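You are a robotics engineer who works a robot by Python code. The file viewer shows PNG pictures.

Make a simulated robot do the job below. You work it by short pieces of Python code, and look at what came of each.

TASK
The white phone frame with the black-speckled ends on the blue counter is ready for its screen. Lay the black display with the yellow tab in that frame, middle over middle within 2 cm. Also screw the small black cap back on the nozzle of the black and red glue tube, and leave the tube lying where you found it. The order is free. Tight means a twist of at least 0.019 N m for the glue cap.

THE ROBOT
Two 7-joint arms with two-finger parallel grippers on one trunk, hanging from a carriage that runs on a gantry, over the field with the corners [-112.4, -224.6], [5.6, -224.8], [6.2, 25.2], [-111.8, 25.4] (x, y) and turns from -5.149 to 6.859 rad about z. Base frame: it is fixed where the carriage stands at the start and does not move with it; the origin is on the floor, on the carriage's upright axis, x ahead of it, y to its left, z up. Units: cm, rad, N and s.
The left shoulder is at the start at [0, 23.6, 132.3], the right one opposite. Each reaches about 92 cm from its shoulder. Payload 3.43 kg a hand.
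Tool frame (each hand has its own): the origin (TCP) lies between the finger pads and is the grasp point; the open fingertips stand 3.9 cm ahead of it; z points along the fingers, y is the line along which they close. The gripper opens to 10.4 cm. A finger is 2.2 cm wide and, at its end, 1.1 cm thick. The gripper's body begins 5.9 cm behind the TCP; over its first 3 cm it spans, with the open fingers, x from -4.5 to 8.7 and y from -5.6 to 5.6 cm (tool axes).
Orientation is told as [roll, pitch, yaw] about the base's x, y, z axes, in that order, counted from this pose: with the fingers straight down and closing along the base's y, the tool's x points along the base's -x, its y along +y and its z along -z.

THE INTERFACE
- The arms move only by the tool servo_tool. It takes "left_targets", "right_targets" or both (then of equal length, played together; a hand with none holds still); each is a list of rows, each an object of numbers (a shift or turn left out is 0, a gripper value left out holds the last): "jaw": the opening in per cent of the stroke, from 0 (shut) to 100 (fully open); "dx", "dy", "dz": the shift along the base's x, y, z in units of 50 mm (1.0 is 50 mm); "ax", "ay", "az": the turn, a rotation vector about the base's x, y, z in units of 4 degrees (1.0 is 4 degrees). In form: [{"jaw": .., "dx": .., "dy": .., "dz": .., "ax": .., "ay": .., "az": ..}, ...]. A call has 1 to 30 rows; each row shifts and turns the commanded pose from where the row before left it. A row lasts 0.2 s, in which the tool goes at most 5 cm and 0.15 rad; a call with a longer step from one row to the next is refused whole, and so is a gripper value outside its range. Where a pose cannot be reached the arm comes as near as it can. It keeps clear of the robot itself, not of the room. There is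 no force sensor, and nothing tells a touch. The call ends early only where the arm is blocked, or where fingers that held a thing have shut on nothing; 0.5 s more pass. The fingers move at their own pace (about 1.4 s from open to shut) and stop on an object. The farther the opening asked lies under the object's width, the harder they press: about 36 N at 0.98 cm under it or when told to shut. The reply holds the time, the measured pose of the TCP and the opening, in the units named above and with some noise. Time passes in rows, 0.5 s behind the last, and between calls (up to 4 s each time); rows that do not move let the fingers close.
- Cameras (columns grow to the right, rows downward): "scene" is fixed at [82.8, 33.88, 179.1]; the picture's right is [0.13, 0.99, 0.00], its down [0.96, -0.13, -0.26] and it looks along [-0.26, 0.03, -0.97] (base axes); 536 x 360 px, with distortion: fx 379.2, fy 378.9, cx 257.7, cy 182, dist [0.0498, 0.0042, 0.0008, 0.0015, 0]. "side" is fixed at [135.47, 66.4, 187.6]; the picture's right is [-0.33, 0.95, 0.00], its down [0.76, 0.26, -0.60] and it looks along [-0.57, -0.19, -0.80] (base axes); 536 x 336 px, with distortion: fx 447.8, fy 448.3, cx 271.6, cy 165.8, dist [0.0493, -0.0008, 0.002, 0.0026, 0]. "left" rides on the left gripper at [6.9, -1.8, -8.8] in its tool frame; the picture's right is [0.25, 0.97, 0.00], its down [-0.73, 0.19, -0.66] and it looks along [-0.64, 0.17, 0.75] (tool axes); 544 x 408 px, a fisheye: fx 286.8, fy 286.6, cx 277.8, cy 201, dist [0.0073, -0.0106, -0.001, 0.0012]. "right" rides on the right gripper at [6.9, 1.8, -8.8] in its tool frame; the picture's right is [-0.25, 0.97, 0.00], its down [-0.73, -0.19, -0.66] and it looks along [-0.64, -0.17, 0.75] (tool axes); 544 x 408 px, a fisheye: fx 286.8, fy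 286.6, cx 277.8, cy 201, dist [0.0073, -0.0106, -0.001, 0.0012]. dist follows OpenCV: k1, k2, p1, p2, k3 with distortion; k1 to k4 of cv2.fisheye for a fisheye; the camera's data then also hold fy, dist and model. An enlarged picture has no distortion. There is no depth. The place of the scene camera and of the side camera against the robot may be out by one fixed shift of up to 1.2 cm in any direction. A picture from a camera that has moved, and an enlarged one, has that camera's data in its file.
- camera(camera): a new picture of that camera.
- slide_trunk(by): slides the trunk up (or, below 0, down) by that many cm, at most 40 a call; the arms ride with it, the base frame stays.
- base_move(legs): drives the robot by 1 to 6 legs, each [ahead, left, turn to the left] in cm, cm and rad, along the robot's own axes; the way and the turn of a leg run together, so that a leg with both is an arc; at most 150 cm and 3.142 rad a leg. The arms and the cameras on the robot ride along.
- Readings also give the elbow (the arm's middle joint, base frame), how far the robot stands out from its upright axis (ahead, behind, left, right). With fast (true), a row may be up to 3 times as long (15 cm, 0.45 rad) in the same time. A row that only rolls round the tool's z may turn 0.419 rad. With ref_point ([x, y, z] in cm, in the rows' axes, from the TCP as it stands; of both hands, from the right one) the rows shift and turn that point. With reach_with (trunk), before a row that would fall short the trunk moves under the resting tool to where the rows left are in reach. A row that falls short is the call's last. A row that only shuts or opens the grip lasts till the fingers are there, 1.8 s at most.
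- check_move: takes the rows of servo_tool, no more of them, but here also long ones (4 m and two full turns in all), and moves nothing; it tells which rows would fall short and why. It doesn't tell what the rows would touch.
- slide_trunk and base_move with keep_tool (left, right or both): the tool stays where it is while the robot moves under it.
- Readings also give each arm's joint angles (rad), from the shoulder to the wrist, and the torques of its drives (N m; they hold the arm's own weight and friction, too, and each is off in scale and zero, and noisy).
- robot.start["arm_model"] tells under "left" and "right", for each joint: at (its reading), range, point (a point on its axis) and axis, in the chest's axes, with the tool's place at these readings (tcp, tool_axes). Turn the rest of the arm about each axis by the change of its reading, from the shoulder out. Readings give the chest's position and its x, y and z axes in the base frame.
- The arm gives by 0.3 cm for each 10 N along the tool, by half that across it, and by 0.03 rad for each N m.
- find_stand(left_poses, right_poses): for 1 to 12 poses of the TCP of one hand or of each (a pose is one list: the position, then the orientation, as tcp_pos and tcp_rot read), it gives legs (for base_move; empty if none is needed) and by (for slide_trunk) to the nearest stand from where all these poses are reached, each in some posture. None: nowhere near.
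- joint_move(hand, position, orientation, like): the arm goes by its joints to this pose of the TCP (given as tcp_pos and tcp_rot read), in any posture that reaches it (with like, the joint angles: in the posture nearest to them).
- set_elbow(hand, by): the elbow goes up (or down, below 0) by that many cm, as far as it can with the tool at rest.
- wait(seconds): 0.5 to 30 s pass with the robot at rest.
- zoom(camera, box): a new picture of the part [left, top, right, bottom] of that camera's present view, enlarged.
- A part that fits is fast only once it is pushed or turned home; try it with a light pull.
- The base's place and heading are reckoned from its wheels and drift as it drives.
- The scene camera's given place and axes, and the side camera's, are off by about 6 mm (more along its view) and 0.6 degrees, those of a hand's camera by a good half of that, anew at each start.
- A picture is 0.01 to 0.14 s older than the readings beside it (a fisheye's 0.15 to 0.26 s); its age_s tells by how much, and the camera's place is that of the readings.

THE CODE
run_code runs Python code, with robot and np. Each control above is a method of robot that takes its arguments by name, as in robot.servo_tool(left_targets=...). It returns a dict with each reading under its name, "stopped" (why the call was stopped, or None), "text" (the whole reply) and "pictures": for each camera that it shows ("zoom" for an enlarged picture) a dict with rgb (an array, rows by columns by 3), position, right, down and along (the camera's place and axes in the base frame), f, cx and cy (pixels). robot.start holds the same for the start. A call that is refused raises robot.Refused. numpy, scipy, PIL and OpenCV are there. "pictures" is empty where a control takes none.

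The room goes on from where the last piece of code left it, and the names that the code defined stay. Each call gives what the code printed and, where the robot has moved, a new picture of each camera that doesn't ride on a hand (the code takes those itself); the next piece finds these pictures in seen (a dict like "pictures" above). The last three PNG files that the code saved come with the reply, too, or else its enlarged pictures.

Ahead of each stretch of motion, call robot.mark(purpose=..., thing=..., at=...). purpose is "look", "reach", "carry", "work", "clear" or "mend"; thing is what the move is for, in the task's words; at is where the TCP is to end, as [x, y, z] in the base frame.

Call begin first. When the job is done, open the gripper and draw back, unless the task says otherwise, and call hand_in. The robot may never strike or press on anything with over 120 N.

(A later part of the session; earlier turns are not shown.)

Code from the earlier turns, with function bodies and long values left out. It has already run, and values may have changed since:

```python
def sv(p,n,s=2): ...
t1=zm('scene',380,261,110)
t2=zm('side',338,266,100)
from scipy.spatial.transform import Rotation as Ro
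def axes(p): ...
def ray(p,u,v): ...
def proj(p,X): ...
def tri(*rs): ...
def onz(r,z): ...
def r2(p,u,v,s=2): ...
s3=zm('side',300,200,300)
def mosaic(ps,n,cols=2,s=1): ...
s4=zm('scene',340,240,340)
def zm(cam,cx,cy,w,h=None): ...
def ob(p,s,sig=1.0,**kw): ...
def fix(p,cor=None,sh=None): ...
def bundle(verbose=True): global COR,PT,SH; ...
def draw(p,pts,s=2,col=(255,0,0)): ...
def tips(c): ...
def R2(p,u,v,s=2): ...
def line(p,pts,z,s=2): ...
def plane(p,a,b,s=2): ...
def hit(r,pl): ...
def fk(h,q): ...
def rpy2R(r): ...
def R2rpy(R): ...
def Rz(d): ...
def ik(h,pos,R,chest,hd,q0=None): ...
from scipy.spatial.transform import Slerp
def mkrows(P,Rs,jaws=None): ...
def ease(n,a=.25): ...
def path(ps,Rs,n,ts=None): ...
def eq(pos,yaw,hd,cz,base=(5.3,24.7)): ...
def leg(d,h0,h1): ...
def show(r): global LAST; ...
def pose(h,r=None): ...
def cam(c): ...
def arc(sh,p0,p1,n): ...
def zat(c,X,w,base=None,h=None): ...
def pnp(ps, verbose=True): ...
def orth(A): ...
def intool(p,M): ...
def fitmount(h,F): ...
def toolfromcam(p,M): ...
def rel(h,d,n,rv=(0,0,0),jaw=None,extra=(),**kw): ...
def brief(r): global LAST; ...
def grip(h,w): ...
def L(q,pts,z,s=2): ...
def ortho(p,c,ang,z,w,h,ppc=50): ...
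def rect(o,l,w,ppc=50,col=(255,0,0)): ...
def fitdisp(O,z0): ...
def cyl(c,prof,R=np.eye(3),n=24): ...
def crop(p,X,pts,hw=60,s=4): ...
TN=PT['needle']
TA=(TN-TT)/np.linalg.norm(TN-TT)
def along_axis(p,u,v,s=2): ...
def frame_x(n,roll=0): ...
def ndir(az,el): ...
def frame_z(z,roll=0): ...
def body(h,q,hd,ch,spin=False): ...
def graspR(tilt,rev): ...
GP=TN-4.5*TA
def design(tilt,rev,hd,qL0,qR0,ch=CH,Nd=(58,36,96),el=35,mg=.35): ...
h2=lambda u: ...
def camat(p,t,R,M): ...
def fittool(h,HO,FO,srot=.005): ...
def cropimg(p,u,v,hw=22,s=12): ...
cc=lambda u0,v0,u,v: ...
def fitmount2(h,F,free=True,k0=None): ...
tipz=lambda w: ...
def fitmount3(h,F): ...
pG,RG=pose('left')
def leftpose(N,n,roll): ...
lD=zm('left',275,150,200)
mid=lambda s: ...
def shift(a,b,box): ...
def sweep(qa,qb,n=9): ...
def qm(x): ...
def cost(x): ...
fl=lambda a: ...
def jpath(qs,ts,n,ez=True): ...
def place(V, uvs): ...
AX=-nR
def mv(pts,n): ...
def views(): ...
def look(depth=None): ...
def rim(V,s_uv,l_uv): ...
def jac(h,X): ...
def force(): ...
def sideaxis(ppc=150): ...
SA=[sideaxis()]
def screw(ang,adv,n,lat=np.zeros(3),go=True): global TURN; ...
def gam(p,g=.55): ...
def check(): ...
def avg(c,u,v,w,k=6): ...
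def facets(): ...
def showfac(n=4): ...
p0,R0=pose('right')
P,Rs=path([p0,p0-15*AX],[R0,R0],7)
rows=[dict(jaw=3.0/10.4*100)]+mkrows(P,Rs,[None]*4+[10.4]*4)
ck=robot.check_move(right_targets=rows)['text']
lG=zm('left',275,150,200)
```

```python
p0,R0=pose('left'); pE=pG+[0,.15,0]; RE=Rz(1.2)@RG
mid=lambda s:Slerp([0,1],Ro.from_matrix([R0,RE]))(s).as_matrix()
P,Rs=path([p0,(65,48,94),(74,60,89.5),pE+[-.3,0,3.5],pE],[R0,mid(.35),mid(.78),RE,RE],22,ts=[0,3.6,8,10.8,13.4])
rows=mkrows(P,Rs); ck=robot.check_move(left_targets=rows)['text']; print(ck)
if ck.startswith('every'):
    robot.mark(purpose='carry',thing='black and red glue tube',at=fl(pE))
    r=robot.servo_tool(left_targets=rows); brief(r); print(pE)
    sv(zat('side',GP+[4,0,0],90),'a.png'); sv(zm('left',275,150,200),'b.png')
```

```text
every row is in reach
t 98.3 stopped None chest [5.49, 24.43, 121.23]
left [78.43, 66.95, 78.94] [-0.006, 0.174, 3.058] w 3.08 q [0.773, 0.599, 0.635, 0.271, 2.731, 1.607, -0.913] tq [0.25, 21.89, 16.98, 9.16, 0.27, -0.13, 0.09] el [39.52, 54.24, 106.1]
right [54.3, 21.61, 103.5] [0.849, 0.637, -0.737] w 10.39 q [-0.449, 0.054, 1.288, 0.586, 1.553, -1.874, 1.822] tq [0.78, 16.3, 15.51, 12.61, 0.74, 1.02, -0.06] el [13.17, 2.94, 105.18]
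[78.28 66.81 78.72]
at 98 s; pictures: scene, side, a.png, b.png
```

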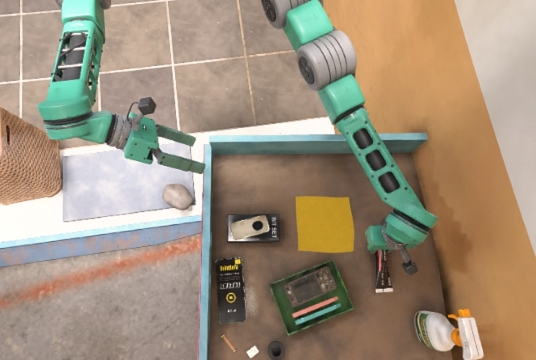

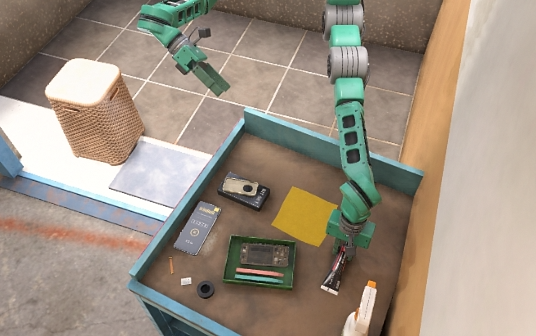

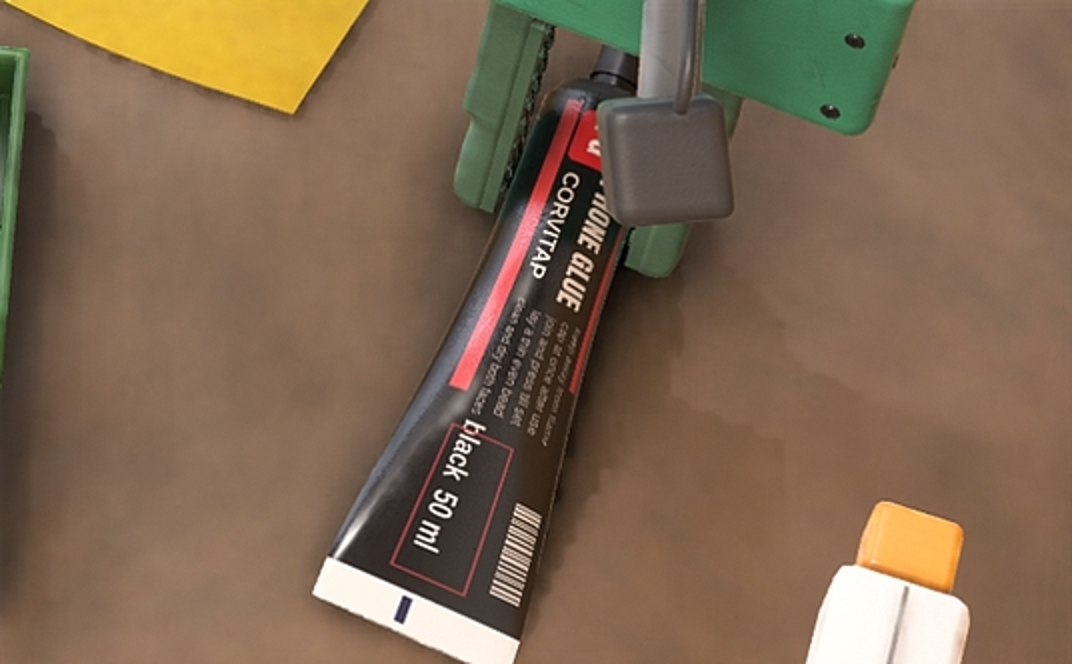

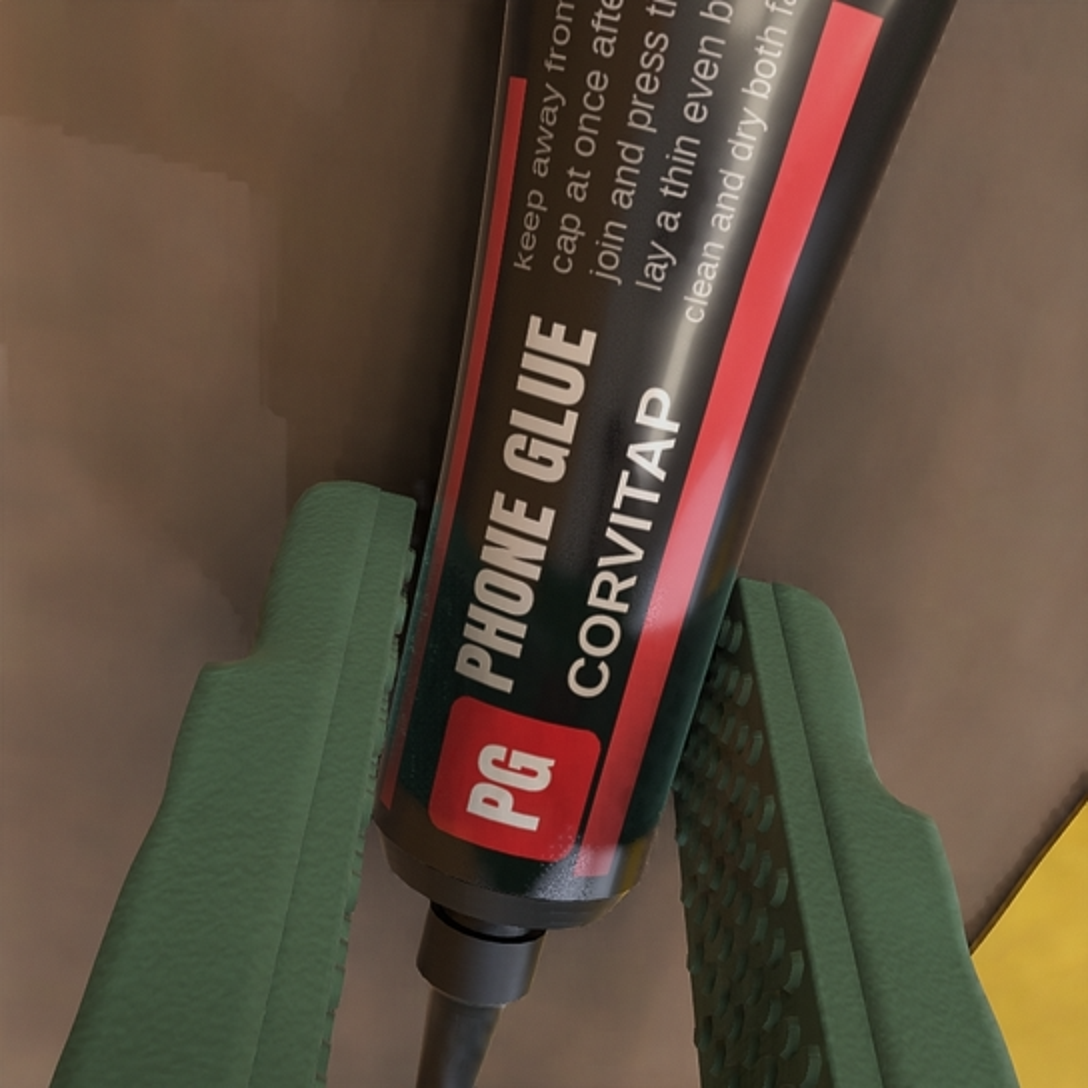

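```python
p0,R0=pose('left'); pF=np.array([64,60,96.])
P,Rs=path([p0,p0+[-.6,0,4],pF],[R0]*3,9)
rows=[dict(jaw=4.2/10.4*100)]+mkrows(P,Rs,[None]*4+[10.4]*6); ck=robot.check_move(left_targets=rows)['text']; print(ck)
if ck.startswith('every'):
    robot.mark(purpose='clear',thing='black and red glue tube',at=fl(pF))
    r=robot.servo_tool(left_targets=rows); brief(r)
```

```text
every row is in reach
t 101.2 stopped None chest [5.48, 24.42, 121.23]
left [64.07, 59.8, 95.78] [-0.008, 0.173, 3.06] w 10.41 q [0.733, -0.333, 1.618, 0.705, 2.356, 2.306, -1.21] tq [-0.32, 13.34, 16.95, 9.05, 0.16, 0.01, 0.06] el [26.0, 49.32, 105.11]
right [54.28, 21.61, 103.49] [0.848, 0.638, -0.737] w 10.39 q [-0.449, 0.054, 1.288, 0.586, 1.555, -1.874, 1.822] tq [0.33, 15.69, 15.89, 12.84, 0.69, 1.14, -0.02] el [13.17, 2.94, 105.18]
at 101 s; pictures: scene, side
```

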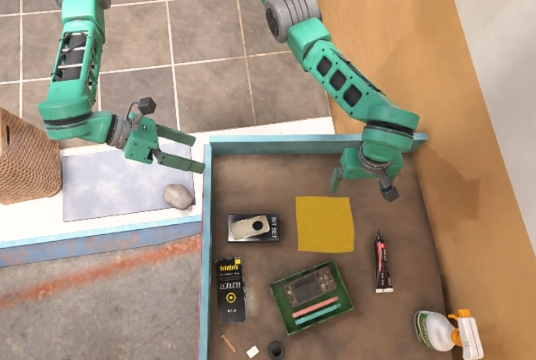

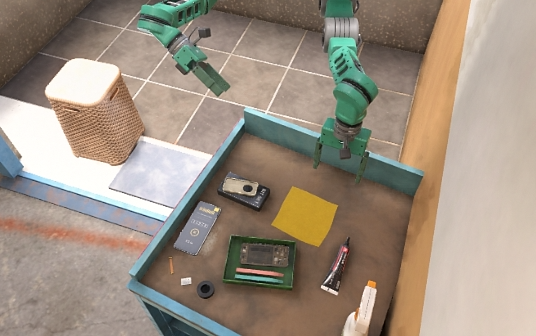

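```python
u1=zm('scene',380,261,110); u2=zm('side',338,266,100)
mosaic([t1,u1,t2,u2],'a.png')
mosaic([s4,zm('scene',340,240,340),s3,zm('side',300,200,300)],'b.png')
mosaic([zm('scene',232,290,120),zm('side',198,228,100),zat('scene',TN-TA*1.5,40),zat('side',TN-TA*1.5,40)],'c.png')
```

```text
tile 536 357
tile 536 357
tile 536 357
at 101 s; pictures: a.png, b.png, c.png
```

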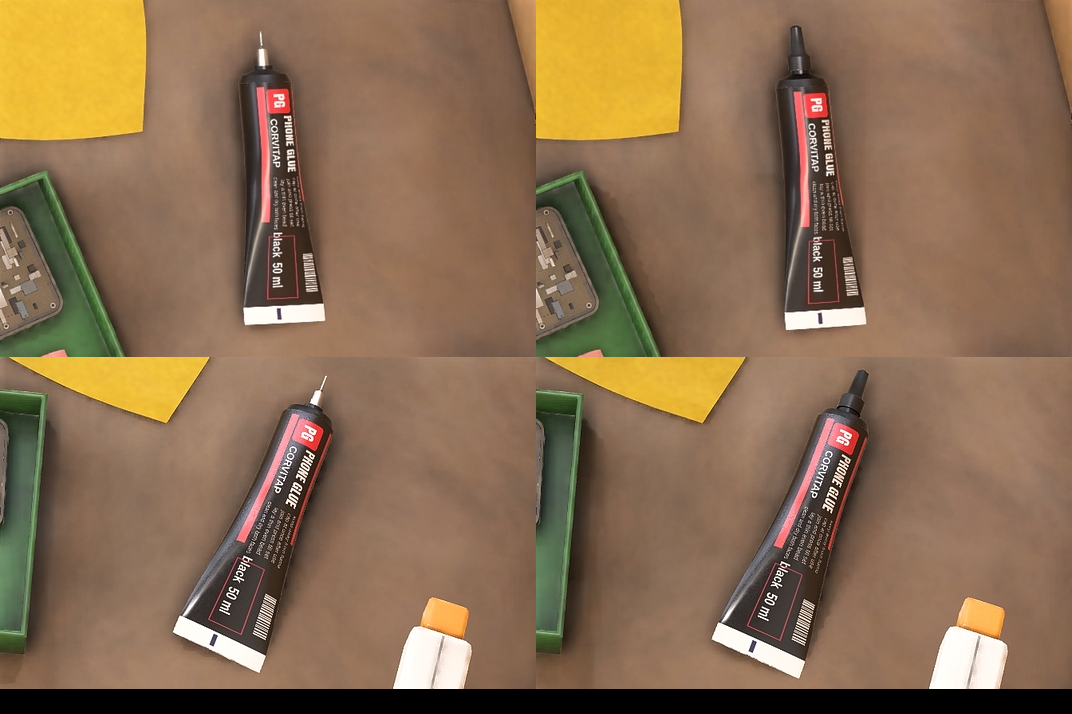

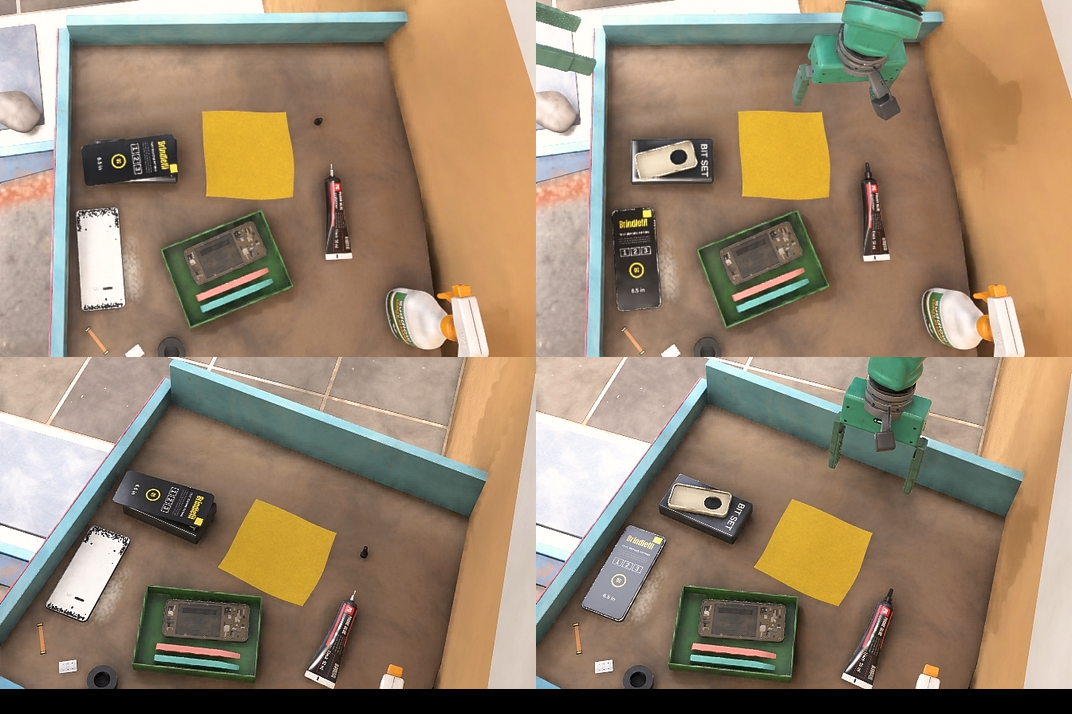

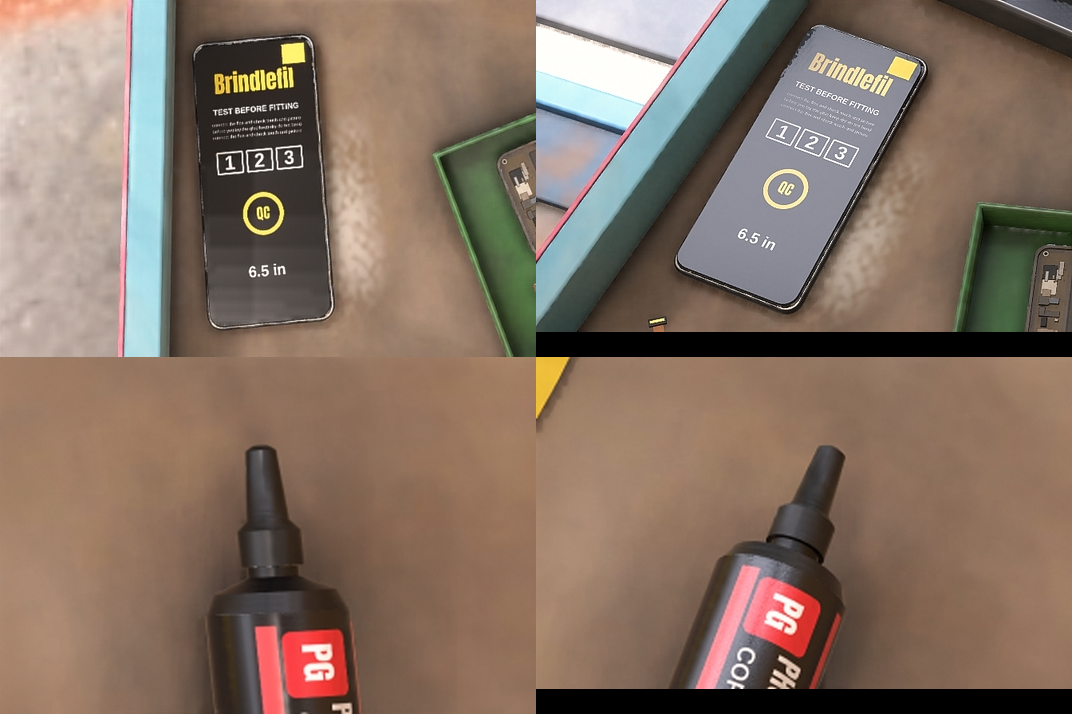

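Request:
hand_in()

```text
Handed in.
```

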